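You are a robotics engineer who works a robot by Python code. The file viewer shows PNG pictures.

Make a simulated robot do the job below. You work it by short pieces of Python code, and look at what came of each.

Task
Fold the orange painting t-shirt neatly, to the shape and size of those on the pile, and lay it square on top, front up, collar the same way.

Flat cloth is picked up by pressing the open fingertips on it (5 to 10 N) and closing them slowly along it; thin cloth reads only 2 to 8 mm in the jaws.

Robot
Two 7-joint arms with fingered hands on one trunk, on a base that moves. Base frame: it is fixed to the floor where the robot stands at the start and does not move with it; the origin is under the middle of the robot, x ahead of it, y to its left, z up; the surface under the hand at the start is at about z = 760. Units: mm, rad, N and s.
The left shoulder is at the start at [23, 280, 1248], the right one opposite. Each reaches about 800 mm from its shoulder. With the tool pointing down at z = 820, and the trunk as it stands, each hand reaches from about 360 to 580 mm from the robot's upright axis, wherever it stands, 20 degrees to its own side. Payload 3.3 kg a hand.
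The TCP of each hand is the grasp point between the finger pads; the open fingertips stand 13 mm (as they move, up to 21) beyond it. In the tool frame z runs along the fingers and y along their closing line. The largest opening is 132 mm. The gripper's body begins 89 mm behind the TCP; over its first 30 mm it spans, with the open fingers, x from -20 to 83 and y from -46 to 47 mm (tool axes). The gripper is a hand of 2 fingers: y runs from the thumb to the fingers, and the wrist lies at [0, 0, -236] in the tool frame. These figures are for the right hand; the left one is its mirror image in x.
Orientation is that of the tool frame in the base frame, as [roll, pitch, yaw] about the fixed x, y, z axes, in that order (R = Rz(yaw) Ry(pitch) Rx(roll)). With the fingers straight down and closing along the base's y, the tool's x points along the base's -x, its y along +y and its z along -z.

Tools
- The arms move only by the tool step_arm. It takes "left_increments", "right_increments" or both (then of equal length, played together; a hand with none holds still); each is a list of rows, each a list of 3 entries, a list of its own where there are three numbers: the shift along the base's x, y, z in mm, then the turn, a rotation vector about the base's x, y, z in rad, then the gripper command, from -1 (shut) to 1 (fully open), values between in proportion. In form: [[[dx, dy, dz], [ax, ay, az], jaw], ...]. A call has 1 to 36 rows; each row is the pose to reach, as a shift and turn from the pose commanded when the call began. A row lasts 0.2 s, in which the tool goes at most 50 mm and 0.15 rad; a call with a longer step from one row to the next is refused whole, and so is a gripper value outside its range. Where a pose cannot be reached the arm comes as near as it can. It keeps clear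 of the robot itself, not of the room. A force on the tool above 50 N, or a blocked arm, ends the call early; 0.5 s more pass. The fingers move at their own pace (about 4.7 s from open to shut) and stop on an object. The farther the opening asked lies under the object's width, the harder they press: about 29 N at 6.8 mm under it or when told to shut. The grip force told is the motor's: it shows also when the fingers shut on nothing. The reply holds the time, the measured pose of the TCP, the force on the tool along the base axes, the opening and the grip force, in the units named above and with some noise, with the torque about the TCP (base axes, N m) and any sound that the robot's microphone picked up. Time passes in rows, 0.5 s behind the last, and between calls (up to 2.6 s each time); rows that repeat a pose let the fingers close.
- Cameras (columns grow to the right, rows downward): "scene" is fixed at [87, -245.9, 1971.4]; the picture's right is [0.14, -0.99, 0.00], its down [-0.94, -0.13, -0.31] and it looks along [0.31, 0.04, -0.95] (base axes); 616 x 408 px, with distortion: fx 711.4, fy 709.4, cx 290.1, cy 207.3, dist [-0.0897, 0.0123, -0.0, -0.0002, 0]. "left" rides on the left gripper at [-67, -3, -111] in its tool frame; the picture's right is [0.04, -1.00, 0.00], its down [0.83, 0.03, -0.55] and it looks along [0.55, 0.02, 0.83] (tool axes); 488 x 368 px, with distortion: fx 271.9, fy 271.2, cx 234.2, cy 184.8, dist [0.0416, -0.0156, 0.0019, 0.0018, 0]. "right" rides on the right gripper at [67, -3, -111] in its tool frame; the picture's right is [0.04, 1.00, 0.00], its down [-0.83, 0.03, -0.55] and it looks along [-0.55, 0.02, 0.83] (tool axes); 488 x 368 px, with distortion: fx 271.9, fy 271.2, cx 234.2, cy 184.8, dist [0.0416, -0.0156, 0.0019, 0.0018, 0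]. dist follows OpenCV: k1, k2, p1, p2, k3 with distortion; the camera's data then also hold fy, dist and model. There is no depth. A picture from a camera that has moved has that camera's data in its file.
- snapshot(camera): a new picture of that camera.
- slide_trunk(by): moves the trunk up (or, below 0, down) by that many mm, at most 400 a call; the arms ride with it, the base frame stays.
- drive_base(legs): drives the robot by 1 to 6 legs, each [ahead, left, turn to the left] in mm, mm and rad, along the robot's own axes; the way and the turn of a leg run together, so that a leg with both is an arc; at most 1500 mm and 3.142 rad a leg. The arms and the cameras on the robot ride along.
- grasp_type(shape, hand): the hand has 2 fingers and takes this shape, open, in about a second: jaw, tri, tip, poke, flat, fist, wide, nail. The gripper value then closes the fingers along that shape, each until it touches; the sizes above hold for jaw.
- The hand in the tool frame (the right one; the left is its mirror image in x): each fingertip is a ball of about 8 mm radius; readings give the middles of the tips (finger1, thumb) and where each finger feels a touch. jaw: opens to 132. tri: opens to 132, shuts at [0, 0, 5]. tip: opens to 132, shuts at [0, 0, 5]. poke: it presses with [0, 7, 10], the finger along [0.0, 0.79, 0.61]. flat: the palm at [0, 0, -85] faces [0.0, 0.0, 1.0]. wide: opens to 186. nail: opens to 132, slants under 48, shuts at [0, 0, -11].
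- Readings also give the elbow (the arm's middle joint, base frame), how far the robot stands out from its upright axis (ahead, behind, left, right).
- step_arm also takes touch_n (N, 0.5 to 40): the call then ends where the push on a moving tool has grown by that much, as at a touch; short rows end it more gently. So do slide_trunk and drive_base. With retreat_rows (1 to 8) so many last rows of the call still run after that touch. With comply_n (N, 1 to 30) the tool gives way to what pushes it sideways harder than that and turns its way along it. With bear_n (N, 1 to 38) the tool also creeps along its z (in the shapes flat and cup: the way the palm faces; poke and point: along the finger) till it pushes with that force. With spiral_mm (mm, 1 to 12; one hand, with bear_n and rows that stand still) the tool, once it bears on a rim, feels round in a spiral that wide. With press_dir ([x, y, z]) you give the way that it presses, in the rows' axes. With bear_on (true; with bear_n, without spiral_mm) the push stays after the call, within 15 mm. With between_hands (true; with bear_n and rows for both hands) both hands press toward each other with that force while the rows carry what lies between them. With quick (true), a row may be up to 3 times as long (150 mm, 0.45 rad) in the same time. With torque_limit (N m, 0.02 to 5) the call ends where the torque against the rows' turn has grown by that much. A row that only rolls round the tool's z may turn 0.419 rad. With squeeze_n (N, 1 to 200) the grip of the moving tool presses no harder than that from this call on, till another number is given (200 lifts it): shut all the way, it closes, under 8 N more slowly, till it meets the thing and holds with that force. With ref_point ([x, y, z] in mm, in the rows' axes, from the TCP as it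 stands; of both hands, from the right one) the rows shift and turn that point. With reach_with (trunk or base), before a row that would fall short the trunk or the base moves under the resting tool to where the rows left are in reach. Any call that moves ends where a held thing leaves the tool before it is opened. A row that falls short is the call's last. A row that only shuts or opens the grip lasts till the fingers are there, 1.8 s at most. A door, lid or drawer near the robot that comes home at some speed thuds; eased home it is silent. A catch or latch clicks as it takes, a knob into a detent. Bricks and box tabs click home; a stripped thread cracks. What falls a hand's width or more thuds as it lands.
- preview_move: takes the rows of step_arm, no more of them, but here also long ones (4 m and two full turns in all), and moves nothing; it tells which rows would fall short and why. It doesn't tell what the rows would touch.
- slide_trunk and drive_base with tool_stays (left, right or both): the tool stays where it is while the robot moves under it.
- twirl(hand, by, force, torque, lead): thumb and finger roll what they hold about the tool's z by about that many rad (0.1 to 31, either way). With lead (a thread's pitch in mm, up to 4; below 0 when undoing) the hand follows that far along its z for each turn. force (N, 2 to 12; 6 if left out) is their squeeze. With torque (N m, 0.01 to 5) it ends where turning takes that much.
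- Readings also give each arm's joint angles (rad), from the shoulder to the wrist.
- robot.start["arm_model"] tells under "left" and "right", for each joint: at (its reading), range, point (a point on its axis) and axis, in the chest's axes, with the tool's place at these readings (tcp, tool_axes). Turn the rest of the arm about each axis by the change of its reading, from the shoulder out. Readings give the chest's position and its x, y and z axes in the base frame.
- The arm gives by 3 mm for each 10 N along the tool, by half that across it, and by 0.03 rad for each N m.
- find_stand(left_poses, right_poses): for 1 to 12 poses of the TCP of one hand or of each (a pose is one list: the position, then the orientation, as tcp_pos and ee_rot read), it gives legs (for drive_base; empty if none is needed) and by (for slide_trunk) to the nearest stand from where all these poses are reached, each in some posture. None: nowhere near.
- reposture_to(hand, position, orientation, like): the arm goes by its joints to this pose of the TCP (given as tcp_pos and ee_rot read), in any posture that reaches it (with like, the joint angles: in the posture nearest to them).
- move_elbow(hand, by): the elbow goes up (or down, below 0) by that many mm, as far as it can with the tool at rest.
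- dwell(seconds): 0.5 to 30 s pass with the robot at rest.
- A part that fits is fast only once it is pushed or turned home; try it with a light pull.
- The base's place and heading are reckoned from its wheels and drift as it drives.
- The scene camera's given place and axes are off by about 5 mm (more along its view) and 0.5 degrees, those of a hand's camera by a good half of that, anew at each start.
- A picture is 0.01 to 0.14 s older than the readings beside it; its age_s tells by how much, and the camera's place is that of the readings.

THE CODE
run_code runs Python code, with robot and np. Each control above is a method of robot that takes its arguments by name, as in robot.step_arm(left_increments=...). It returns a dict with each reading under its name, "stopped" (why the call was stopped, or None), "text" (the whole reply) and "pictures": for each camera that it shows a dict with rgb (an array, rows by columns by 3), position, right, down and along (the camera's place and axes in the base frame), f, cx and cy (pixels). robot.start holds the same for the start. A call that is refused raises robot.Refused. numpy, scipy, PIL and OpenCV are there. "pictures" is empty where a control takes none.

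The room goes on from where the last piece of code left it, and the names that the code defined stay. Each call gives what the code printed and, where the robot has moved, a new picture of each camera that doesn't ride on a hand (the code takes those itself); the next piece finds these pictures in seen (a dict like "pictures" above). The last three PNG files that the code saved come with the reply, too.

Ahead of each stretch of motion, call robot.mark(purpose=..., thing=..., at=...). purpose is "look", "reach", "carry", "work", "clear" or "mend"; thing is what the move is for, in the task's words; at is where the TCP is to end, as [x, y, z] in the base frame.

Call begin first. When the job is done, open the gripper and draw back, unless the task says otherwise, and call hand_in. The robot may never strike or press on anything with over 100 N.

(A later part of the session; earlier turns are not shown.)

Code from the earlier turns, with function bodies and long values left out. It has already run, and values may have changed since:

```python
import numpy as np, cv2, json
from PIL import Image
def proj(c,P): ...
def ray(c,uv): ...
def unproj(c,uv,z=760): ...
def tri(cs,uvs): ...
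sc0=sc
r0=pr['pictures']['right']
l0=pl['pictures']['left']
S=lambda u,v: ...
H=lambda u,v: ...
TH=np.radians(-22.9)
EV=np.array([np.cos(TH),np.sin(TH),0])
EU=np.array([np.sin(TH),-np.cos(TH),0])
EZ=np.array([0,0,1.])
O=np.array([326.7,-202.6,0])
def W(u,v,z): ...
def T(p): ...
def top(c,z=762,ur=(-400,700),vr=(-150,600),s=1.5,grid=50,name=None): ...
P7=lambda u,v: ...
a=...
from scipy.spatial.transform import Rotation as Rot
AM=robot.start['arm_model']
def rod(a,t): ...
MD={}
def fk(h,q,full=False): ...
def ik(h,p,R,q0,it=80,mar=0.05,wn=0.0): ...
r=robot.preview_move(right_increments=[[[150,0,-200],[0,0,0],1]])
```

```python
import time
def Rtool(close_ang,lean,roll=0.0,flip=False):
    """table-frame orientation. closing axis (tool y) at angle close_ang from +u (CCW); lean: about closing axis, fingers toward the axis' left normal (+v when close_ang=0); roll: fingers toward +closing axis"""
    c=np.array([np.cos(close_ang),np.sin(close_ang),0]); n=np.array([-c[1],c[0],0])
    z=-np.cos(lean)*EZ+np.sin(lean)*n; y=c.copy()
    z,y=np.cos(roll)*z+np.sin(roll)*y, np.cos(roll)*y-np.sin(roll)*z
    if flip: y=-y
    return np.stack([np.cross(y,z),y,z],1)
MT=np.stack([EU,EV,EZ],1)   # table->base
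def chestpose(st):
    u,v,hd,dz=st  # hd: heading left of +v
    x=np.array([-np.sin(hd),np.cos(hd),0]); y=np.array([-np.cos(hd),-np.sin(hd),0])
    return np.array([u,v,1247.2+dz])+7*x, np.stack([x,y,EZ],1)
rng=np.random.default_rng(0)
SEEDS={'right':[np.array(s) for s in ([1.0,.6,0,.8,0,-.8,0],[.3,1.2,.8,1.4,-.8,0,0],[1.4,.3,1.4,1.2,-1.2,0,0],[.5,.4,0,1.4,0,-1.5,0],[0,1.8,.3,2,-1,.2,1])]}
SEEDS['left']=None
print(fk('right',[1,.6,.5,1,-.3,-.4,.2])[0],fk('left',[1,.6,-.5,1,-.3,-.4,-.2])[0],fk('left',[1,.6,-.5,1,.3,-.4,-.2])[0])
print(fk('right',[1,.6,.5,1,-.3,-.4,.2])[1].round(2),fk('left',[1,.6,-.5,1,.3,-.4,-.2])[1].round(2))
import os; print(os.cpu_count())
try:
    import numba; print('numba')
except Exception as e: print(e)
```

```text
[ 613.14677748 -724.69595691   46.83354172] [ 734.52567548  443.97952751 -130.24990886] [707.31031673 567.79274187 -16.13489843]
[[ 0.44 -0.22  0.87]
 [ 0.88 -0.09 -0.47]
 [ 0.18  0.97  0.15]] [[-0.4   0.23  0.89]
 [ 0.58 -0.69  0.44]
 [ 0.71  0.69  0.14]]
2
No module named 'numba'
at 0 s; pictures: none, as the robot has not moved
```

```python
def rodb(a,t):
    K=np.array([[0,-a[2],a[1]],[a[2],0,-a[0]],[-a[1],a[0],0]])
    return np.eye(3)+np.sin(t)[:,None,None]*K+(1-np.cos(t))[:,None,None]*(K@K)
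def fkb(h,q):
    m=MD[h]; N=len(q); R=np.tile(np.eye(3),(N,1,1)); t=np.zeros((N,3)); P=np.zeros((N,7,3));A=np.zeros((N,7,3))
    for i in range(7):
        P[:,i]=R@m['pt'][i]+t; A[:,i]=R@m['ax'][i]
        Ri=rodb(m['ax'][i],q[:,i]-m['at'][i]); t=t+np.einsum('nij,nj->ni',R,m['pt'][i]-Ri@m['pt'][i]); R=R@Ri
    return R@m['tcp']+t,R@m['R'],P,A
def ikb(h,p,R,q0,it=40,mar=0.1):
    m=MD[h]; lo=m['rng'][:,0]+mar; hi=m['rng'][:,1]-mar; lo=lo.copy(); lo[3]=0.45; q=np.clip(np.array(q0,float),lo,hi)
    for k in range(it+1):
        pp,RR,P,A=fkb(h,q)
        e=np.c_[p-pp,200*Rot.from_matrix(R@RR.transpose(0,2,1)).as_rotvec()]
        if k==it: break
        J=np.concatenate([np.cross(A,pp[:,None]-P),200*A],2).transpose(0,2,1)
        act=np.ones_like(q)
        for _ in range(2):
            Ja=J*act[:,None,:]; dq=np.einsum('nij,ni->nj',Ja,np.linalg.solve(Ja@Ja.transpose(0,2,1)+200*np.eye(6),e[...,None])[...,0])
            act[((q<=lo+1e-6)&(dq<0))|((q>=hi-1e-6)&(dq>0))]=0
        s=np.abs(dq).max(1,keepdims=True); dq*=np.minimum(1,.4/(s+1e-9))
        q=np.clip(q+dq,lo,hi)
    return q,np.linalg.norm(e,axis=1),P,pp
def boxd(p,lo,hi):
    return np.linalg.norm(np.maximum(0,np.maximum(np.array(lo)-p,p-np.array(hi))),axis=-1)
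def bodyclear(P,pp):
    pts=[P[:,3]*(1-s)+P[:,5]*s for s in (0,.33,.66,1)]+[P[:,5]*(1-s)+pp*s for s in(.3,.6)]
    pts=np.stack(pts,1)
    return boxd(pts,[-130,-190,-215],[125,190,120]).min(1)-60
SEED=np.array([[1.0,.6,0,.8,0,-.8,0],[.3,1.2,.8,1.4,-.8,0,1],[1.4,.3,1.4,1.2,-1.2,0,0],[1.6,0,-1.4,1.3,-1.2,.3,-1.2],[.5,.4,0,1.4,0,-1.5,0],[1.0,.8,-.9,1.2,-1,-.6,-1]])
def vmin(hd):
    a=abs(hd); return -50-25-(120*np.cos(a)+110*np.sin(a)+30)
def feas(h,stands,pts,Rs):
    # returns err[nst,npt], clear
    ns,npt=len(stands),len(pts)
    p=[];R=[]
    for st in stands:
        c,C=chestpose(st); p.append((np.array(pts)-c)@C); R.append(C.T@np.array(Rs))
    p=np.concatenate(p);R=np.concatenate(R)
    best=np.full(len(p),1e9); bq=np.zeros((len(p),7))
    for s in SEED:
        q,e,P,pp=ikb(h,p,R,np.tile(s,(len(p),1)),it=25)
        e=e+np.maximum(0,-bodyclear(P,pp))
        m=e<best; best[m]=e[m]; bq[m]=q[m]
    return best.reshape(ns,npt),bq.reshape(ns,npt,7)
t0=time.time()
stands=[(u,vmin(np.radians(hd)),np.radians(hd),dz) for u in(-150,-75,0,75,150) for hd in(10,0,-15,-30,-45) for dz in(-100,-200,-280)]
res={}
for lean in(20,35,50):
    pts=[(-90,400,768),(90,400,950),(90,400,768),(-90,400,950)]
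    e,_=feas('left',stands,pts,[Rtool(0,np.radians(lean),flip=False)]*4); res['far',lean]=e
for lean in(-20,0,20):
    pts=[(-90,25,768),(90,25,950),(90,25,768),(-90,25,950)]
    e,_=feas('right',stands,pts,[Rtool(0,np.radians(lean),flip=False)]*4); res['near',lean]=e
print(time.time()-t0)
for i,st in enumerate(stands):
    print(st[0],round(st[1]),round(np.degrees(st[2])),st[3],'|',*[res['far',l][i].round().astype(int).tolist() for l in(20,35,50)],'|',*[res['near',l][i].round().astype(int).tolist() for l in(-20,0,20)])
```

```text
37] | [0, 0, 0, 0] [0, 0, 14, 0] [23, 0, 66, 0]
-150 -249 -15 -100 | [33, 106, 118, 11] [3, 91, 102, 0] [0, 83, 97, 0] | [15, 0, 0, 8] [0, 0, 0, 0] [1, 5, 0, 0]
-150 -249 -15 -200 | [13, 116, 108, 19] [0, 97, 87, 0] [0, 74, 86, 0] | [9, 0, 0, 7] [0, 0, 0, 0] [0, 0, 1, 0]
-150 -249 -15 -280 | [11, 127, 108, 33] [0, 106, 91, 1] [0, 88, 80, 0] | [8, 20, 0, 0] [0, 0, 0, 0] [0, 0, 5, 0]
-150 -264 -30 -100 | [0, 53, 73, 0] [0, 28, 55, 0] [0, 11, 51, 0] | [66, 14, 17, 66] [32, 0, 0, 27] [14, 0, 0, 10]
-150 -264 -30 -200 | [0, 58, 59, 0] [0, 32, 39, 0] [0, 11, 20, 0] | [62, 22, 12, 60] [30, 0, 0, 23] [17, 0, 0, 0]
-150 -264 -30 -280 | [0, 70, 53, 3] [0, 43, 28, 0] [0, 19, 11, 0] | [61, 40, 14, 55] [27, 0, 0, 27] [10, 0, 0, 0]
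-150 -268 -45 -100 | [0, 3, 18, 0] [0, 0, 1, 0] [0, 0, 0, 0] | [113, 71, 67, 109] [72, 10, 12, 87] [35, 0, 0, 44]
-150 -268 -45 -200 | [0, 11, 5, 0] [0, 0, 0, 0] [0, 0, 0, 0] | [110, 68, 63, 106] [73, 16, 9, 67] [45, 0, 0, 34]
-150 -268 -45 -280 | [0, 27, 3, 19] [0, 0, 0, 0] [0, 0, 0, 0] | [109, 57, 71, 103] [75, 23, 10, 62] [44, 0, 0, 19]
-75 -242 10 -100 | [92, 181, 198, 89] [69, 146, 173, 68] [52, 131, 151, 21] | [0, 0, 0, 0] [0, 18, 0, 0] [12, 62, 39, 6]
-75 -242 10 -200 | [87, 178, 170, 95] [72, 162, 159, 72] [36, 134, 132, 31] | [0, 0, 0, 0] [0, 0, 17, 0] [6, 37, 60, 6]
-75 -242 10 -280 | [89, 206, 181, 109] [70, 165, 155, 77] [21, 137, 145, 45] | [0, 0, 0, 0] [0, 0, 19, 0] [6, 9, 62, 0]
-75 -225 0 -100 | [37, 130, 140, 32] [10, 98, 112, 1] [0, 84, 122, 0] | [0, 0, 0, 0] [0, 0, 0, 0] [25, 44, 24, 24]
-75 -225 0 -200 | [28, 139, 133, 45] [0, 104, 103, 15] [0, 91, 97, 0] | [0, 0, 0, 0] [0, 0, 0, 0] [24, 21, 41, 23]
-75 -225 0 -280 | [32, 140, 126, 66] [1, 113, 109, 36] [0, 110, 83, 0] | [0, 0, 0, 0] [0, 0, 0, 0] [24, 0, 44, 0]
-75 -249 -15 -100 | [0, 63, 74, 0] [0, 40, 55, 0] [0, 20, 44, 0] | [48, 0, 0, 41] [29, 0, 0, 23] [21, 0, 0, 25]
-75 -249 -15 -200 | [0, 73, 63, 0] [0, 48, 40, 0] [0, 29, 32, 0] | [43, 0, 0, 39] [27, 0, 0, 17] [34, 0, 0, 14]
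-75 -249 -15 -280 | [0, 86, 63, 10] [0, 60, 40, 0] [0, 40, 21, 0] | [41, 4, 0, 33] [24, 0, 0, 17] [26, 0, 0, 0]
-75 -264 -30 -100 | [0, 14, 36, 0] [0, 0, 10, 0] [0, 0, 1, 0] | [98, 28, 32, 93] [69, 0, 0, 81] [47, 0, 0, 60]
-75 -264 -30 -200 | [0, 23, 16, 0] [0, 0, 0, 0] [0, 0, 0, 0] | [95, 30, 28, 90] [70, 0, 0, 60] [58, 0, 0, 46]
-75 -264 -30 -280 | [0, 38, 14, 15] [0, 7, 0, 0] [0, 0, 0, 0] | [93, 13, 28, 85] [82, 0, 0, 57] [62, 0, 0, 26]
-75 -268 -45 -100 | [0, 0, 0, 0] [0, 0, 0, 0] [0, 0, 0, 0] | [148, 81, 81, 143] [110, 29, 32, 112] [107, 0, 0, 102]
-75 -268 -45 -200 | [0, 8, 0, 0] [0, 0, 0, 0] [0, 0, 0, 0] | [148, 82, 77, 131] [123, 32, 30, 96] [86, 0, 0, 92]
-75 -268 -45 -280 | [0, 15, 0, 27] [0, 6, 0, 10] [0, 0, 0, 8] | [147, 76, 77, 126] [115, 36, 29, 93] [100, 0, 0, 77]
0 -242 10 -100 | [62, 133, 158, 54] [32, 121, 132, 19] [12, 89, 109, 0] | [6, 0, 0, 0] [6, 0, 0, 0] [34, 25, 24, 22]
0 -242 10 -200 | [52, 148, 150, 66] [19, 115, 125, 29] [0, 95, 99, 0] | [0, 0, 0, 0] [3, 0, 0, 0] [32, 23, 25, 7]
0 -242 10 -280 | [54, 150, 132, 80] [19, 125, 117, 43] [0, 106, 97, 7] | [0, 0, 0, 0] [0, 0, 0, 0] [22, 0, 25, 4]
0 -225 0 -100 | [14, 90, 90, 0] [0, 82, 86, 0] [0, 38, 60, 0] | [35, 0, 0, 26] [32, 0, 0, 27] [48, 24, 23, 44]
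0 -225 0 -200 | [0, 96, 88, 8] [0, 66, 62, 0] [0, 51, 40, 0] | [30, 0, 0, 22] [31, 0, 0, 18] [52, 23, 24, 41]
0 -225 0 -280 | [0, 108, 90, 23] [0, 84, 85, 0] [0, 59, 38, 0] | [26, 0, 0, 18] [27, 0, 0, 17] [44, 0, 24, 17]
0 -249 -15 -100 | [0, 24, 39, 0] [0, 0, 17, 0] [0, 0, 4, 0] | [85, 0, 3, 80] [69, 0, 0, 68] [77, 0, 0, 69]
0 -249 -15 -200 | [0, 32, 25, 0] [0, 5, 0, 0] [0, 0, 0, 0] | [90, 0, 0, 77] [70, 0, 0, 63] [73, 0, 0, 62]
0 -249 -15 -280 | [0, 46, 24, 3] [0, 17, 0, 0] [0, 0, 0, 0] | [80, 0, 0, 72] [68, 0, 0, 57] [70, 0, 0, 41]
0 -264 -30 -100 | [0, 0, 0, 0] [0, 0, 0, 0] [0, 0, 0, 0] | [139, 53, 55, 140] [113, 13, 18, 116] [119, 0, 0, 120]
0 -264 -30 -200 | [0, 0, 0, 0] [0, 0, 0, 0] [0, 0, 0, 0] | [159, 51, 51, 127] [113, 12, 16, 104] [102, 0, 1, 106]
0 -264 -30 -280 | [0, 7, 0, 8] [0, 0, 0, 0] [0, 0, 0, 0] | [140, 44, 53, 120] [120, 15, 13, 96] [122, 0, 0, 90]
0 -268 -45 -100 | [0, 0, 0, 0] [0, 0, 0, 0] [0, 0, 0, 0] | [193, 98, 103, 187] [169, 61, 60, 161] [141, 27, 22, 149]
0 -268 -45 -200 | [0, 0, 0, 0] [0, 0, 0, 0] [0, 0, 0, 0] | [199, 98, 99, 188] [158, 57, 59, 168] [141, 13, 30, 154]
0 -268 -45 -280 | [0, 20, 0, 8] [0, 0, 0, 0] [0, 0, 0, 0] | [182, 94, 98, 190] [161, 54, 62, 161] [151, 8, 36, 144]
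75 -242 10 -100 | [45, 105, 109, 29] [15, 93, 84, 0] [0, 48, 74, 0] | [47, 0, 0, 40] [45, 0, 0, 41] [55, 11, 10, 59]
75 -242 10 -200 | [31, 110, 105, 38] [0, 73, 84, 0] [0, 61, 51, 0] | [41, 0, 0, 37] [43, 0, 0, 42] [64, 11, 11, 51]
75 -242 10 -280 | [29, 119, 103, 51] [0, 94, 94, 14] [0, 56, 49, 0] | [40, 0, 0, 35] [41, 0, 0, 42] [59, 0, 11, 45]
75 -225 0 -100 | [0, 47, 50, 0] [0, 16, 24, 0] [0, 0, 7, 0] | [77, 0, 0, 71] [72, 0, 0, 72] [107, 23, 22, 85]
75 -225 0 -200 | [0, 60, 43, 0] [0, 30, 13, 0] [0, 1, 0, 0] | [94, 0, 0, 67] [73, 0, 0, 69] [89, 23, 22, 75]
75 -225 0 -280 | [0, 79, 47, 9] [0, 44, 16, 0] [0, 14, 0, 0] | [71, 0, 0, 64] [72, 0, 0, 63] [85, 0, 23, 59]
75 -249 -15 -100 | [0, 0, 10, 0] [0, 0, 0, 0] [0, 0, 0, 0] | [129, 26, 34, 130] [118, 7, 14, 128] [128, 9, 19, 118]
75 -249 -15 -200 | [0, 4, 0, 0] [0, 0, 0, 0] [0, 0, 0, 0] | [139, 25, 29, 120] [117, 3, 11, 110] [117, 1, 19, 109]
75 -249 -15 -280 | [0, 19, 0, 14] [0, 0, 0, 0] [0, 0, 0, 0] | [132, 18, 26, 114] [130, 4, 7, 103] [118, 0, 9, 99]
75 -264 -30 -100 | [0, 0, 0, 0] [0, 0, 0, 0] [0, 0, 0, 0] | [181, 79, 85, 187] [171, 51, 54, 157] [164, 37, 34, 160]
75 -264 -30 -200 | [0, 0, 0, 0] [0, 0, 0, 0] [0, 0, 0, 0] | [204, 78, 81, 174] [166, 48, 53, 151] [157, 25, 41, 161]
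75 -264 -30 -280 | [0, 20, 0, 13] [0, 0, 0, 0] [0, 0, 0, 0] | [172, 73, 79, 166] [152, 44, 51, 165] [160, 12, 37, 140]
75 -268 -45 -100 | [0, 0, 0, 57] [0, 0, 0, 0] [0, 0, 0, 0] | [225, 129, 135, 236] [217, 107, 92, 229] [184, 73, 88, 198]
75 -268 -45 -200 | [0, 0, 0, 99] [0, 0, 0, 0] [0, 0, 0, 0] | [245, 123, 134, 264] [249, 87, 95, 233] [213, 66, 70, 207]
75 -268 -45 -280 | [56, 23, 0, 0] [0, 0, 0, 102] [0, 0, 0, 0] | [233, 115, 128, 251] [226, 79, 108, 212] [195, 48, 85, 188]
150 -242 10 -100 | [45, 66, 72, 23] [6, 33, 43, 0] [0, 0, 23, 0] | [114, 0, 0, 88] [88, 0, 0, 100] [103, 8, 25, 100]
150 -242 10 -200 | [27, 78, 63, 29] [0, 42, 32, 0] [0, 8, 2, 0] | [100, 0, 0, 83] [87, 0, 0, 87] [95, 0, 20, 96]
150 -242 10 -280 | [23, 91, 66, 43] [0, 55, 33, 3] [0, 21, 0, 0] | [91, 0, 0, 82] [102, 0, 0, 86] [100, 0, 8, 90]
150 -225 0 -100 | [0, 10, 21, 0] [0, 0, 0, 0] [0, 0, 0, 0] | [143, 10, 19, 124] [124, 9, 17, 141] [149, 31, 40, 134]
150 -225 0 -200 | [0, 22, 9, 0] [0, 0, 0, 0] [0, 0, 0, 0] | [140, 6, 13, 115] [121, 2, 14, 119] [133, 28, 39, 126]
150 -225 0 -280 | [0, 36, 10, 2] [0, 4, 0, 0] [0, 0, 0, 0] | [124, 1, 10, 111] [143, 2, 9, 107] [132, 1, 31, 105]
150 -249 -15 -100 | [0, 0, 0, 0] [0, 0, 0, 0] [0, 0, 0, 0] | [198, 64, 70, 184] [171, 50, 53, 161] [169, 51, 51, 171]
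150 -249 -15 -200 | [0, 2, 0, 0] [0, 0, 0, 0] [0, 0, 0, 0] | [197, 60, 78, 167] [171, 44, 52, 158] [168, 44, 57, 157]
150 -249 -15 -280 | [0, 0, 0, 24] [0, 0, 0, 0] [0, 0, 0, 0] | [185, 56, 64, 159] [161, 41, 50, 148] [171, 23, 52, 140]
150 -264 -30 -100 | [0, 0, 0, 0] [0, 0, 0, 0] [0, 0, 0, 0] | [242, 121, 119, 232] [243, 104, 92, 217] [201, 95, 101, 234]
150 -264 -30 -200 | [0, 0, 0, 0] [0, 0, 0, 0] [0, 0, 0, 0] | [265, 111, 140, 241] [245, 89, 95, 239] [211, 80, 83, 214]
150 -264 -30 -280 | [0, 10, 0, 8] [0, 0, 0, 0] [0, 0, 0, 0] | [218, 104, 121, 245] [216, 79, 106, 229] [236, 63, 83, 207]
150 -268 -45 -100 | [0, 0, 0, 0] [0, 0, 0, 0] [0, 0, 0, 0] | [303, 169, 166, 312] [249, 143, 150, 296] [197, 120, 127, 265]
150 -268 -45 -200 | [0, 0, 0, 116] [0, 0, 0, 0] [0, 0, 0, 0] | [331, 169, 179, 313] [302, 137, 153, 271] [237, 128, 115, 254]
150 -268 -45 -280 | [0, 15, 0, 0] [0, 0, 0, 0] [0, 0, 0, 0] | [311, 160, 173, 289] [298, 132, 139, 254] [264, 114, 120, 232]
at 0 s; pictures: none, as the robot has not moved
```

```python
rad=np.radians
def sm(s): s=np.clip(s,0,1); return s*s*(3-2*s)
def pair(C,psi,D,leanL,leanR,roll):
    n=np.array([-np.sin(psi),np.cos(psi),0]); C=np.array(C,float)
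    return (C+n*D/2,Rtool(psi,leanL,roll)),(C-n*D/2,Rtool(psi,leanR,roll))
def path1(lean0=20,Vend=20,rollmax=55,leanR=0):
    out=[]
    for s in np.linspace(0,1,9):
        psi=rad(90)*sm((s-.1)/.9); z=768+335*sm(s/.9)
        C=[-90+40*s,212+(Vend+380-212)*sm((s-.3)/.7),z]
        out.append(pair(C,psi,369,rad(lean0)*(1-.5*s),rad(leanR),rad(rollmax)*sm(s)))
    for s in np.linspace(0,1,6)[1:]:
        out.append(pair([-50,Vend+380-357*s,1103-330*s],rad(90),369,rad(lean0)*.5,rad(leanR),rad(rollmax+(30-rollmax)*s)))
    return out
def path2(Vend=20):
    out=[]
    for s in np.linspace(0,1,4): out.append(pair([-50,Vend+180-170*s,768+165*s],rad(90),369,0,0,0))
    for s in np.linspace(0,1,4)[1:]: out.append(pair([-50,Vend+10+150*s,933-158*s],rad(90),369,0,0,-rad(20)*s))
    return out
def track(h,stands,poses,seeds=SEED,mar=0.08):
    ns=len(stands); K=len(seeds); cs=[chestpose(s) for s in stands]
    c=np.repeat(np.array([a for a,b in cs]),K,0); C=np.repeat(np.array([b for a,b in cs]),K,0)
    q=np.tile(seeds,(ns,1)); E=[];Q=[];CL=[]
    for i,(p,R) in enumerate(poses):
        pl=np.einsum('ni,nij->nj',p-c,C); Rl=C.transpose(0,2,1)@R
        q,e,P,pp=ikb(h,pl,Rl,q,it=25 if i==0 else 10,mar=mar)
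        E.append(e);Q.append(q);CL.append(bodyclear(P,pp))
    E=np.array(E).T.reshape(ns,K,-1);CL=np.array(CL).T.reshape(ns,K,-1);Q=np.array(Q).transpose(1,0,2).reshape(ns,K,-1,7)
    sc=(E+np.maximum(0,-CL)).max(2); b=sc.argmin(1); I=np.arange(ns)
    return E[I,b],CL[I,b],Q[I,b]
stands=[(u,vmin(rad(hd)),rad(hd),dz) for u in(-160,-120,-80,-40) for hd in(0,-8,-16,-24) for dz in(-100,-180,-260)]
t0=time.time()
p1=path1();p2=path2()
R_={}
for nm,pp_ in(('1',p1),('2',p2)):
    for j,h in enumerate(('left','right')): R_[nm,h]=track(h,stands,[x[j] for x in pp_])
print(time.time()-t0)
for i,st in enumerate(stands):
    print(st[0],round(st[1]),round(np.degrees(st[2])),st[3],*[f"| {k[0]}{k[1][0]} e{v[0][i].max():.0f}@{v[0][i].argmax()} c{v[1][i].min():.0f}@{v[1][i].argmin()}" for k,v in R_.items()])
```

```text
0.7157139778137207
-160 -225 0 -100 | 1l e72@0 c-37@13 | 1r e76@8 c49@13 | 2l e50@6 c48@3 | 2r e24@3 c119@3
-160 -225 0 -180 | 1l e74@13 c-60@12 | 1r e91@13 c51@4 | 2l e38@6 c41@3 | 2r e23@3 c110@3
-160 -225 0 -260 | 1l e156@12 c-24@13 | 1r e109@8 c48@3 | 2l e32@6 c62@3 | 2r e2@6 c101@3
-160 -239 -8 -100 | 1l e47@0 c-33@13 | 1r e90@8 c33@13 | 2l e43@6 c56@3 | 2r e26@6 c128@3
-160 -239 -8 -180 | 1l e139@13 c48@13 | 1r e106@8 c62@4 | 2l e34@6 c42@3 | 2r e52@6 c124@6
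-160 -239 -8 -260 | 1l e124@13 c-2@13 | 1r e123@8 c59@3 | 2l e30@6 c62@3 | 2r e28@6 c119@6
-160 -251 -16 -100 | 1l e51@11 c-34@13 | 1r e109@8 c34@13 | 2l e37@6 c52@3 | 2r e127@6 c96@6
-160 -251 -16 -180 | 1l e148@13 c54@13 | 1r e119@8 c51@13 | 2l e30@6 c39@3 | 2r e73@6 c108@6
-160 -251 -16 -260 | 1l e154@13 c1@13 | 1r e128@8 c52@12 | 2l e28@6 c57@3 | 2r e68@6 c92@5
-160 -259 -24 -100 | 1l e60@11 c-58@13 | 1r e123@8 c54@6 | 2l e33@6 c51@3 | 2r e69@6 c101@0
-160 -259 -24 -180 | 1l e158@13 c80@13 | 1r e125@8 c48@4 | 2l e27@6 c42@3 | 2r e66@6 c97@5
-160 -259 -24 -260 | 1l e176@12 c113@2 | 1r e132@8 c38@13 | 2l e26@6 c42@3 | 2r e71@6 c69@4
-120 -225 0 -100 | 1l e53@0 c-39@13 | 1r e64@8 c12@13 | 2l e58@6 c46@3 | 2r e62@3 c104@3
-120 -225 0 -180 | 1l e123@13 c42@13 | 1r e76@8 c51@4 | 2l e47@6 c38@3 | 2r e89@3 c93@3
-120 -225 0 -260 | 1l e117@13 c-4@13 | 1r e94@8 c46@3 | 2l e42@6 c60@3 | 2r e54@3 c79@3
-120 -239 -8 -100 | 1l e38@11 c-39@13 | 1r e77@8 c17@13 | 2l e52@6 c51@3 | 2r e89@3 c123@3
-120 -239 -8 -180 | 1l e132@13 c60@13 | 1r e89@8 c56@4 | 2l e44@6 c38@3 | 2r e35@6 c117@6
-120 -239 -8 -260 | 1l e168@12 c83@8 | 1r e111@8 c47@12 | 2l e42@6 c59@3 | 2r e81@6 c110@6
-120 -251 -16 -100 | 1l e45@11 c-58@13 | 1r e98@8 c37@13 | 2l e47@6 c54@3 | 2r e55@6 c100@6
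-120 -251 -16 -180 | 1l e142@13 c83@13 | 1r e106@8 c45@13 | 2l e41@6 c44@3 | 2r e42@6 c103@6
-120 -251 -16 -260 | 1l e156@13 c105@2 | 1r e117@8 c43@13 | 2l e40@6 c46@3 | 2r e61@6 c82@5
-120 -259 -24 -100 | 1l e57@11 c-47@13 | 1r e106@3 c-34@0 | 2l e43@6 c56@3 | 2r e70@6 c99@0
-120 -259 -24 -180 | 1l e134@11 c-19@13 | 1r e114@8 c47@4 | 2l e38@6 c43@3 | 2r e65@6 c90@5
-120 -259 -24 -260 | 1l e167@13 c-51@13 | 1r e116@8 c27@13 | 2l e38@6 c32@3 | 2r e67@6 c62@4
-80 -225 0 -100 | 1l e36@0 c-41@13 | 1r e52@8 c-19@13 | 2l e68@6 c48@3 | 2r e88@6 c66@3
-80 -225 0 -180 | 1l e67@12 c-19@13 | 1r e64@8 c27@13 | 2l e59@6 c35@3 | 2r e81@6 c55@3
-80 -225 0 -260 | 1l e126@13 c77@8 | 1r e81@8 c9@13 | 2l e56@6 c62@3 | 2r e81@6 c62@3
-80 -239 -8 -100 | 1l e32@11 c-45@13 | 1r e66@8 c0@13 | 2l e63@6 c55@3 | 2r e122@6 c62@3
-80 -239 -8 -180 | 1l e124@13 c81@13 | 1r e76@8 c34@13 | 2l e56@6 c43@3 | 2r e114@6 c52@3
-80 -239 -8 -260 | 1l e136@13 c93@2 | 1r e100@8 c20@13 | 2l e55@6 c53@3 | 2r e24@6 c99@3
-80 -251 -16 -100 | 1l e44@12 c-48@13 | 1r e89@8 c36@13 | 2l e59@6 c61@3 | 2r e44@6 c99@0
-80 -251 -16 -180 | 1l e136@13 c104@13 | 1r e94@8 c36@13 | 2l e53@6 c49@3 | 2r e40@6 c95@5
-80 -251 -16 -260 | 1l e146@13 c117@12 | 1r e106@8 c20@13 | 2l e53@6 c42@3 | 2r e44@6 c74@5
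-80 -259 -24 -100 | 1l e62@12 c-51@13 | 1r e98@8 c51@6 | 2l e55@6 c68@3 | 2r e76@6 c96@0
-80 -259 -24 -180 | 1l e121@12 c-20@13 | 1r e99@8 c47@4 | 2l e50@6 c57@3 | 2r e69@6 c82@4
-80 -259 -24 -260 | 1l e157@13 c127@11 | 1r e106@8 c19@13 | 2l e51@6 c38@3 | 2r e69@6 c55@4
-40 -225 0 -100 | 1l e22@0 c-41@13 | 1r e42@8 c-27@13 | 2l e80@6 c56@3 | 2r e75@6 c52@3
-40 -225 0 -180 | 1l e70@13 c-25@13 | 1r e54@8 c1@13 | 2l e73@6 c45@3 | 2r e68@6 c40@3
-40 -225 0 -260 | 1l e115@13 c91@4 | 1r e71@8 c-12@13 | 2l e71@6 c60@3 | 2r e65@6 c63@3
-40 -239 -8 -100 | 1l e30@12 c-43@13 | 1r e56@8 c-5@13 | 2l e75@6 c68@3 | 2r e109@6 c56@3
-40 -239 -8 -180 | 1l e116@13 c98@13 | 1r e65@8 c12@13 | 2l e69@3 c112@3 | 2r e90@6 c56@3
-40 -239 -8 -260 | 1l e126@13 c105@1 | 1r e89@8 c-5@13 | 2l e69@6 c55@3 | 2r e78@3 c88@5
-40 -251 -16 -100 | 1l e49@12 c-46@13 | 1r e72@8 c25@13 | 2l e71@6 c75@3 | 2r e112@6 c51@3
-40 -251 -16 -180 | 1l e108@12 c-10@13 | 1r e84@8 c25@13 | 2l e66@6 c67@3 | 2r e55@3 c83@5
-40 -251 -16 -260 | 1l e137@13 c121@11 | 1r e89@8 c-0@13 | 2l e67@6 c52@3 | 2r e45@6 c63@5
-40 -259 -24 -100 | 1l e69@12 c-32@13 | 1r e96@8 c46@13 | 2l e67@6 c91@3 | 2r e85@0 c96@5
-40 -259 -24 -180 | 1l e127@12 c-13@13 | 1r e95@8 c43@12 | 2l e63@6 c82@3 | 2r e78@6 c72@4
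-40 -259 -24 -260 | 1l e149@13 c130@11 | 1r e101@8 c5@13 | 2l e64@6 c56@3 | 2r e75@6 c50@4
at 0 s; pictures: none, as the robot has not moved
```

```python
import matplotlib
matplotlib.use('Agg')
import matplotlib.pyplot as plt
print('ok')
```

```text
Traceback (most recent call last):
  File "code9", line 2, in <module>
    import matplotlib
ModuleNotFoundError: No module named 'matplotlib'
at 0 s; pictures: none, as the robot has not moved
```

```python
# semi-analytic IK over the swivel: wrist point W6 and tool z only (q7 is free roll)
def ik_all(h,p,R,nsw=36):
    """all solutions (approx, ideal geometry) for one pose in chest frame -> array [n,7]"""
    p=np.array(p,float);R=np.array(R,float)
    if h=='left':
        Mi=np.diag([1,-1,1.]); p=Mi@p+np.array([0,4.,0]); R=Mi@R@np.diag([-1,1,1.])
    S0=np.array([17,-278.,1]); Wp=p-237*R[:,2]; z=R[:,2]
    sols=[]
    # grid over q5 ; for each solve q4 from distance, then two branches
    q5=np.linspace(-1.46,1.46,nsw*2+1)
    d2=np.sum((Wp-S0)**2)
    # in upper-arm frame: elbow at (28,0,-290); forearm vec (-28,0,-199)+Rx(-q5)*(0,0,-70)
    fx=-28.;fy=-70*np.sin(q5);fz=-199-70*np.cos(q5)
    ex,ez=28.,-290.
    L1=np.hypot(ex,ez);L2=np.hypot(fx,fz)
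    cg=(d2-fy**2-L1**2-L2**2)/(2*L1*L2); ok=np.abs(cg)<=1
    g=np.arccos(np.clip(cg,-1,1)); a1=np.arctan2(ex,-ez); a2=np.arctan2(fx,-fz)
    q4=g+a1-a2
    out=[]
    for i in np.where(ok&(q4<2.51)&(q4>.03))[0]:
        R4=rod([0,-1,0],q4[i]); R5=R4@rod([-1,0,0],q5[i])
        w=np.array([ex,0,ez])+R4@np.array([fx,fy[i],fz[i]]); a6=R5@np.array([0,-1,0.])
        wn=w/np.linalg.norm(w); tn=(Wp-S0)/np.sqrt(d2)
        k=np.cross(wn,tn); s=np.linalg.norm(k); R0=rod(k/s,np.arctan2(s,wn@tn))
        a=R0@a6; ap=(a@tn)*tn; A=(a-ap)@z; B=np.cross(tn,a)@z; Cc=ap@z
        r=np.hypot(A,B)
        if r<abs(Cc) or r<1e-9: continue
        for sg in(1,-1):
            ph=np.arctan2(B,A)+sg*np.arccos(-Cc/r); Ru=rod(tn,ph)@R0
            # Ru=Ry(-q1)Rx(-q2)Rz(-q3)
            e=Rot.from_matrix(Ru).as_euler('YXZ'); 
            Rr=(Ru@R5).T@R@np.array([[0,1,0],[1,0,0],[0,0,-1.]]).T
            q6=-np.arctan2(Rr[0,2],Rr[2,2]); q7=-np.arctan2(Rr[1,0],Rr[1,1])
            for (b1,b2,b3) in((-e[0],-e[1],-e[2]),(-e[0]+np.pi,np.pi+e[1],-e[2]+np.pi)):
                b1=(b1+2.2)%(2*np.pi)-2.2; b2=(b2+2)%(2*np.pi)-2; b3=(b3+np.pi)%(2*np.pi)-np.pi
                out.append([b1,b2,b3,q4[i],q5[i],q6,q7])
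    return np.array(out).reshape(-1,7)
RNG=MD['right']['rng']
def margin(q,n=6): return np.minimum(q[...,:n]-RNG[:n,0],RNG[:n,1]-q[...,:n]).min(-1)
for h in('left','right'):
    q=np.array(MD[h]['at']); p,R=fk(h,q); s=ik_all(h,p,R); print(len(s),s[np.abs(s-q).sum(1).argmin()].round(2),q.round(2))
    print(fk(h,s[5])[0]-p)
Rd=np.array([[-1,0,0],[0,1,0],[0,0,-1.]])
t0=time.time()
for dzt,z in((-100,768),(-200,768),(-300,768),(-100,935),(-200,935)):
    print('trunk',dzt,'z',z,' cols y=',list(range(200,-601,-100)))
    for x in range(600,199,-50):
        row=[]
        for y in range(200,-601,-100):
            s=ik_all('right',[x,y,z-1247-dzt],Rd,12); m=margin(s).max() if len(s) else -9
            row.append('  . ' if m<0 else f'{m:4.1f}')
        print(x,' '.join(row))
print(time.time()-t0)
```

```text
292 [ 2.04 -0.25 -1.59  1.58 -1.42  0.44 -1.28] [ 2.05 -0.25 -1.6   1.59 -1.4   0.45 -1.27]
[1.6078554  0.8448529  1.41500729]
292 [-0.44  2.15  0.29  2.28 -1.05  0.23  0.99] [-0.46  2.14  0.31  2.28 -1.07  0.22  0.99]
[ 0.4764048  -1.94587793  2.04122731]
trunk -100 z 768  cols y= [200, 100, 0, -100, -200, -300, -400, -500, -600]
600   .    .    .    .    .    .    .    .    . 
550   .    .    .    .   0.3  0.4   .    .    . 
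500   .    .    .   0.2  0.3  0.4  0.3  0.4   . 
450   .    .    .   0.3  0.4  0.4  0.4  0.4  0.4
400   .    .   0.1  0.4  0.4  0.4  0.4  0.4  0.4
350   .    .   0.2  0.4  0.4  0.4  0.4  0.4  0.4
300   .    .   0.2  0.4  0.4  0.4  0.3  0.4  0.4
250   .    .   0.2  0.4  0.2  0.2  0.3  0.5  0.5
200   .    .   0.1  0.3  0.1  0.0  0.1  0.4  0.7
trunk -200 z 768  cols y= [200, 100, 0, -100, -200, -300, -400, -500, -600]
600   .    .    .    .    .    .    .    .    . 
550   .    .    .    .   0.2  0.2  0.3   .    . 
500   .    .    .   0.1  0.2  0.2  0.2  0.3   . 
450   .    .    .   0.3  0.4  0.3  0.3  0.3  0.2
400   .    .   0.1  0.4  0.4  0.3  0.2  0.4  0.3
350   .    .   0.2  0.4  0.4  0.3  0.3  0.5  0.4
300   .    .   0.2  0.5  0.3  0.3  0.4  0.5  0.5
250   .    .   0.2  0.3  0.1  0.0  0.2  0.4  0.6
200   .    .   0.1  0.1   .    .    .   0.3  0.6
trunk -300 z 768  cols y= [200, 100, 0, -100, -200, -300, -400, -500, -600]
600   .    .    .    .    .    .    .    .    . 
550   .    .    .    .   0.0   .   0.1   .    . 
500   .    .    .    .   0.1  0.1  0.1   .    . 
450   .    .    .   0.3  0.3  0.2  0.3  0.3  0.0
400   .    .   0.1  0.4  0.4  0.2  0.2  0.4  0.3
350   .    .   0.2  0.5  0.4  0.2  0.2  0.4  0.5
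300   .    .   0.2  0.5  0.3  0.2  0.3  0.4  0.6
250   .    .   0.3  0.3  0.1  0.1  0.2  0.4  0.6
200   .    .   0.2  0.1   .    .    .   0.3  0.5
trunk -100 z 935  cols y= [200, 100, 0, -100, -200, -300, -400, -500, -600]
600   .    .    .    .    .    .    .    .    . 
550   .    .    .    .   0.1  0.1  0.1   .    . 
500   .    .    .   0.0  0.2  0.2  0.2  0.0   . 
450   .    .    .   0.3  0.3  0.2  0.3  0.3  0.2
400   .    .   0.1  0.4  0.4  0.2  0.2  0.4  0.3
350   .    .   0.2  0.5  0.4  0.2  0.2  0.5  0.5
300   .    .   0.2  0.5  0.3  0.2  0.3  0.4  0.5
250   .    .   0.2  0.3  0.1  0.0  0.2  0.4  0.6
200   .    .   0.2  0.1   .    .    .   0.3  0.6
trunk -200 z 935  cols y= [200, 100, 0, -100, -200, -300, -400, -500, -600]
600   .    .    .    .    .    .    .    .    . 
550   .    .    .    .    .    .   0.1   .    . 
500   .    .    .    .    .    .    .    .    . 
450   .    .    .   0.2  0.2  0.1  0.2  0.1  0.1
400   .    .   0.0  0.4  0.3  0.2  0.3  0.4  0.1
350   .    .   0.2  0.4  0.4  0.2  0.2  0.5  0.4
300   .    .   0.2  0.4  0.4  0.2  0.2  0.4  0.5
250   .    .   0.3  0.4  0.2  0.2  0.2  0.3  0.5
200   .    .   0.3  0.2  0.0   .   0.1  0.3  0.4
1.358337163925171
at 0 s; pictures: none, as the robot has not moved
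```

```python
def best(h,st,p,R,nsw=12):
    c,C=chestpose(st); s=ik_all(h,(np.array(p,float)-c)@C,C.T@R,nsw)
    if not len(s): return -9,None,-99
    pp,RR,P,A=fkb(h,s); cl=bodyclear(P,pp); m=np.minimum(margin(s),(cl+20)/100)
    i=m.argmax(); return m[i],s[i],cl[i]
f=lambda m:'  . ' if m<0 else f'{m:4.2f}'
print('pinch1: far L lean 10,20,30,40 | near R lean -15,0,15,30')
for hd in(-8,-16,-24,-32,-40):
  for u in(-260,-220,-180,-140,-100):
    for dz in(-100,-180):
        st=(u,vmin(rad(hd)),rad(hd),dz)
        a=[best('left',st,(-90,392,768),Rtool(0,rad(l)))[0] for l in(10,20,30,40)]
        b=[best('right',st,(-90,32,768),Rtool(0,rad(l)))[0] for l in(-15,0,15,30)]
        if max(a)>0 and max(b)>0: print(hd,u,round(st[1]),dz,*map(f,a),'|',*map(f,b))
print('rolled map, right hand at y=-185, trunk -100: rows z, cols x; entries best roll range')
for dz in(-60,-150):
  st=(0,0,0,dz)
  for z in(1100,1020,940,860,775):
    print(dz,z,end=': ')
    for x in(280,340,400,460,520,580,640,700):
        ms={r:best('right',st,(185,x,z),Rtool(rad(90),0,rad(r)))[0] for r in range(-30,91,15)}
        ok=[r for r,m in ms.items() if m>.12]
        print(x,(min(ok),max(ok)) if ok else None,end=' ')
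    print()
```

```text
pinch1: far L lean 10,20,30,40 | near R lean -15,0,15,30
-8 -140 -239 -180   .    .    .  0.17 | 0.21 0.24 0.15   . 
-8 -100 -239 -100   .    .  0.09 0.28 | 0.03 0.10 0.02   . 
-8 -100 -239 -180   .    .  0.20 0.32 | 0.07 0.12 0.04   . 
-16 -180 -251 -180   .    .  0.08 0.24 | 0.13 0.24 0.22 0.07
-16 -140 -251 -100   .    .  0.22 0.35 |   .  0.10 0.09 0.01
-16 -140 -251 -180   .    .  0.29 0.39 |   .  0.12 0.10   . 
-16 -100 -251 -100   .  0.24 0.40 0.51 |   .    .  0.05   . 
-24 -220 -259 -100   .    .    .  0.18 |   .  0.18 0.25 0.28
-24 -220 -259 -180   .    .  0.20 0.32 | 0.01 0.21 0.25 0.19
-24 -180 -259 -100   .    .  0.33 0.44 |   .  0.07 0.13 0.24
-24 -180 -259 -180   .  0.27 0.37 0.46 |   .  0.09 0.13 0.07
-24 -140 -259 -100   .  0.38 0.50 0.59 |   .    .  0.05 0.08
-24 -140 -259 -180   .  0.40 0.47 0.56 |   .    .  0.02 0.04
-32 -260 -265 -100   .    .    .  0.31 |   .  0.13 0.26 0.34
-32 -260 -265 -180   .    .  0.32 0.41 |   .  0.15 0.27 0.29
-32 -220 -265 -100   .    .  0.44 0.52 |   .  0.02 0.16 0.21
-32 -220 -265 -180   .  0.39 0.47 0.54 |   .  0.04 0.16 0.17
-32 -180 -265 -100   .  0.50 0.60 0.67 |   .    .  0.05 0.10
-32 -180 -265 -180 0.41 0.49 0.47 0.50 |   .    .  0.05 0.11
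-32 -140 -265 -180 0.44 0.36 0.37 0.44 |   .    .    .  0.07
-40 -260 -268 -100   .  0.44 0.55 0.62 |   .    .  0.16 0.30
-40 -260 -268 -180   .  0.49 0.51 0.52 |   .    .  0.16 0.25
-40 -220 -268 -100 0.47 0.60 0.65 0.69 |   .    .  0.06 0.19
-40 -220 -268 -180 0.39 0.37 0.37 0.42 |   .    .  0.06 0.14
-40 -180 -268 -100 0.57 0.52 0.58 0.62 |   .    .    .  0.08
-40 -180 -268 -180 0.31 0.32 0.32 0.35 |   .    .    .  0.13
-40 -140 -268 -180 0.26 0.33 0.32 0.33 |   .    .    .  0.00
rolled map, right hand at y=-185, trunk -100: rows z, cols x; entries best roll range
-60 1100: 280 (-30, 15) 340 (-15, 15) 400 (0, 30) 460 (0, 45) 520 (15, 90) 580 (30, 90) 640 (30, 90) 700 (45, 90) 
-60 1020: 280 (-30, 0) 340 (-15, 15) 400 (-15, 30) 460 (0, 90) 520 (15, 90) 580 (15, 90) 640 (30, 90) 700 (45, 90) 
-60 940: 280 (-30, 0) 340 (-30, 15) 400 (-15, 30) 460 (0, 90) 520 (0, 90) 580 (15, 90) 640 (30, 90) 700 (45, 90) 
-60 860: 280 (-30, 90) 340 (-30, 90) 400 (-15, 90) 460 (0, 90) 520 (0, 90) 580 (15, 90) 640 (30, 90) 700 (45, 90) 
-60 775: 280 (-30, 90) 340 (-30, 90) 400 (-15, 90) 460 (-15, 90) 520 (0, 90) 580 (15, 90) 640 (30, 75) 700 None 
-150 1100: 280 (-15, 30) 340 (0, 30) 400 (15, 45) 460 (15, 60) 520 (30, 90) 580 (30, 90) 640 (30, 90) 700 (45, 90) 
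-150 1020: 280 (-30, 15) 340 (-15, 15) 400 (0, 30) 460 (0, 45) 520 (15, 90) 580 (30, 90) 640 (30, 90) 700 (45, 90) 
-150 940: 280 (-30, 0) 340 (-15, 15) 400 (-15, 30) 460 (0, 90) 520 (15, 90) 580 (15, 90) 640 (30, 90) 700 (45, 90) 
-150 860: 280 (-30, 0) 340 (-30, 15) 400 (-15, 30) 460 (0, 90) 520 (0, 90) 580 (15, 90) 640 (30, 90) 700 (45, 90) 
-150 775: 280 (-30, 90) 340 (-30, 90) 400 (-15, 90) 460 (0, 90) 520 (0, 90) 580 (15, 90) 640 (30, 90) 700 (45, 90)
at 0 s; pictures: none, as the robot has not moved
```

```python
Image.fromarray(cv2.resize(sc0['rgb'][230:408,80:310],None,fx=6,fy=6,interpolation=cv2.INTER_CUBIC)).point(lambda x:255*(x/255)**.6).save('leg.png')
KP=[(90,768),(30,880),(-85,920),(-10,830),(72,775)]
def scan(st,vf=392,vn=32):
    o={}
    for h,v,leans in(('left',vf,(20,30,40)),('right',vn,(0,12,24))):
        bb=(-9,)
        for l in leans:
            ms=[];rs=[]
            for i,(u,z) in enumerate(KP):
                rolls=[0] if i==0 else ([0,-15,-30] if h=='left' else ([0,-20,-35] if i==4 else [0,-20,-40,-60]))
                m=[best(h,st,(u,v,z),Rtool(0,rad(l),rad(r)),8)[0] for r in rolls]
                ms.append(max(m)); rs.append(rolls[int(np.argmax(m))])
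                if ms[-1]<0: break
            if min(ms)>bb[0]+.05: bb=(round(min(ms),2),l,np.round(ms,2).tolist(),rs)
        o[h]=bb
    return o
t0=time.time()
for hd in(-20,-28,-36):
  for u in(-110,-70,-30):
    for dz in(-110,-180):
        st=(u,vmin(rad(hd)),rad(hd),dz); print(hd,u,round(st[1]),dz,scan(st))
print(time.time()-t0)
```

```text
-20 -110 -255 -110 {'left': (-9,), 'right': (np.float64(0.37), 0, [0.37, 0.74, 0.67, 0.82, 0.64], [0, -60, -60, -60, -35])}
-20 -110 -255 -180 {'left': (-9,), 'right': (np.float64(0.41), 0, [0.41, 0.66, 0.63, 0.7, 0.62], [0, -60, -40, -60, -35])}
-20 -70 -255 -110 {'left': (-9,), 'right': (np.float64(0.33), 0, [0.33, 0.73, 0.69, 0.81, 0.67], [0, -60, -60, -60, -35])}
-20 -70 -255 -180 {'left': (-9,), 'right': (np.float64(0.36), 0, [0.36, 0.63, 0.64, 0.69, 0.66], [0, -60, -60, -60, -35])}
-20 -30 -255 -110 {'left': (-9,), 'right': (np.float64(0.21), 0, [0.21, 0.72, 0.58, 0.76, 0.7], [0, -60, -60, -60, -35])}
-20 -30 -255 -180 {'left': (np.float64(0.23), 40, [0.23, 0.35, 0.34, 0.41, 0.31], [0, 0, 0, 0, 0]), 'right': (np.float64(0.24), 0, [0.24, 0.62, 0.59, 0.7, 0.66], [0, -60, -60, -60, -35])}
-28 -110 -263 -110 {'left': (-9,), 'right': (np.float64(0.37), 12, [0.37, 0.84, 0.68, 0.8, 0.74], [0, -60, -60, -60, -35])}
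-28 -110 -263 -180 {'left': (-9,), 'right': (np.float64(0.37), 12, [0.37, 0.76, 0.68, 0.79, 0.71], [0, -60, -60, -60, -35])}
-28 -70 -263 -110 {'left': (np.float64(0.15), 40, [0.15, 0.49, 0.29, 0.55, 0.35], [0, 0, 0, 0, 0]), 'right': (np.float64(0.26), 12, [0.26, 0.82, 0.57, 0.72, 0.74], [0, -60, -60, -60, -35])}
-28 -70 -263 -180 {'left': (np.float64(0.19), 30, [0.19, 0.34, 0.22, 0.34, 0.31], [0, 0, 0, -15, 0]), 'right': (np.float64(0.28), 12, [0.28, 0.74, 0.58, 0.76, 0.68], [0, -60, -60, -60, -35])}
-28 -30 -263 -110 {'left': (np.float64(0.3), 30, [0.35, 0.36, 0.3, 0.4, 0.44], [0, -15, 0, 0, 0]), 'right': (np.float64(0.18), 12, [0.18, 0.75, 0.45, 0.63, 0.65], [0, -60, -60, -60, -35])}
-28 -30 -263 -180 {'left': (np.float64(0.19), 20, [0.27, 0.26, 0.19, 0.27, 0.35], [0, -15, 0, 0, 0]), 'right': (np.float64(0.18), 12, [0.18, 0.72, 0.46, 0.66, 0.66], [0, -60, -60, -60, -35])}
-36 -110 -267 -110 {'left': (np.float64(0.19), 40, [0.31, 0.4, 0.19, 0.47, 0.45], [0, 0, 0, 0, 0]), 'right': (np.float64(0.37), 24, [0.37, 0.76, 0.56, 0.66, 0.74], [0, -60, -60, -60, -35])}
-36 -110 -267 -180 {'left': (np.float64(0.19), 30, [0.33, 0.3, 0.19, 0.29, 0.41], [0, -15, 0, -15, 0]), 'right': (np.float64(0.36), 24, [0.36, 0.8, 0.57, 0.71, 0.74], [0, -60, -60, -60, -35])}
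-36 -70 -267 -110 {'left': (np.float64(0.19), 30, [0.46, 0.37, 0.19, 0.37, 0.54], [0, -15, 0, 0, 0]), 'right': (np.float64(0.23), 24, [0.23, 0.7, 0.46, 0.59, 0.68], [0, -60, -60, -60, -35])}
-36 -70 -267 -180 {'left': (np.float64(0.19), 20, [0.41, 0.24, 0.19, 0.23, 0.46], [0, -15, -30, 0, 0]), 'right': (np.float64(0.18), 12, [0.18, 0.66, 0.41, 0.56, 0.57], [0, -60, -60, -60, -35])}
-36 -30 -267 -110 {'left': (np.float64(0.19), 20, [0.52, 0.26, 0.19, 0.37, 0.55], [0, 0, 0, 0, 0]), 'right': (np.float64(0.14), 24, [0.14, 0.62, 0.35, 0.51, 0.59], [0, -60, -60, -60, -35])}
-36 -30 -267 -180 {'left': (np.float64(0.19), 20, [0.47, 0.19, 0.19, 0.23, 0.37], [0, -15, 0, 0, 0]), 'right': (np.float64(0.12), 24, [0.12, 0.65, 0.35, 0.54, 0.6], [0, -60, -60, -60, -35])}
4.5493834018707275
at 0 s; pictures: leg.png
```

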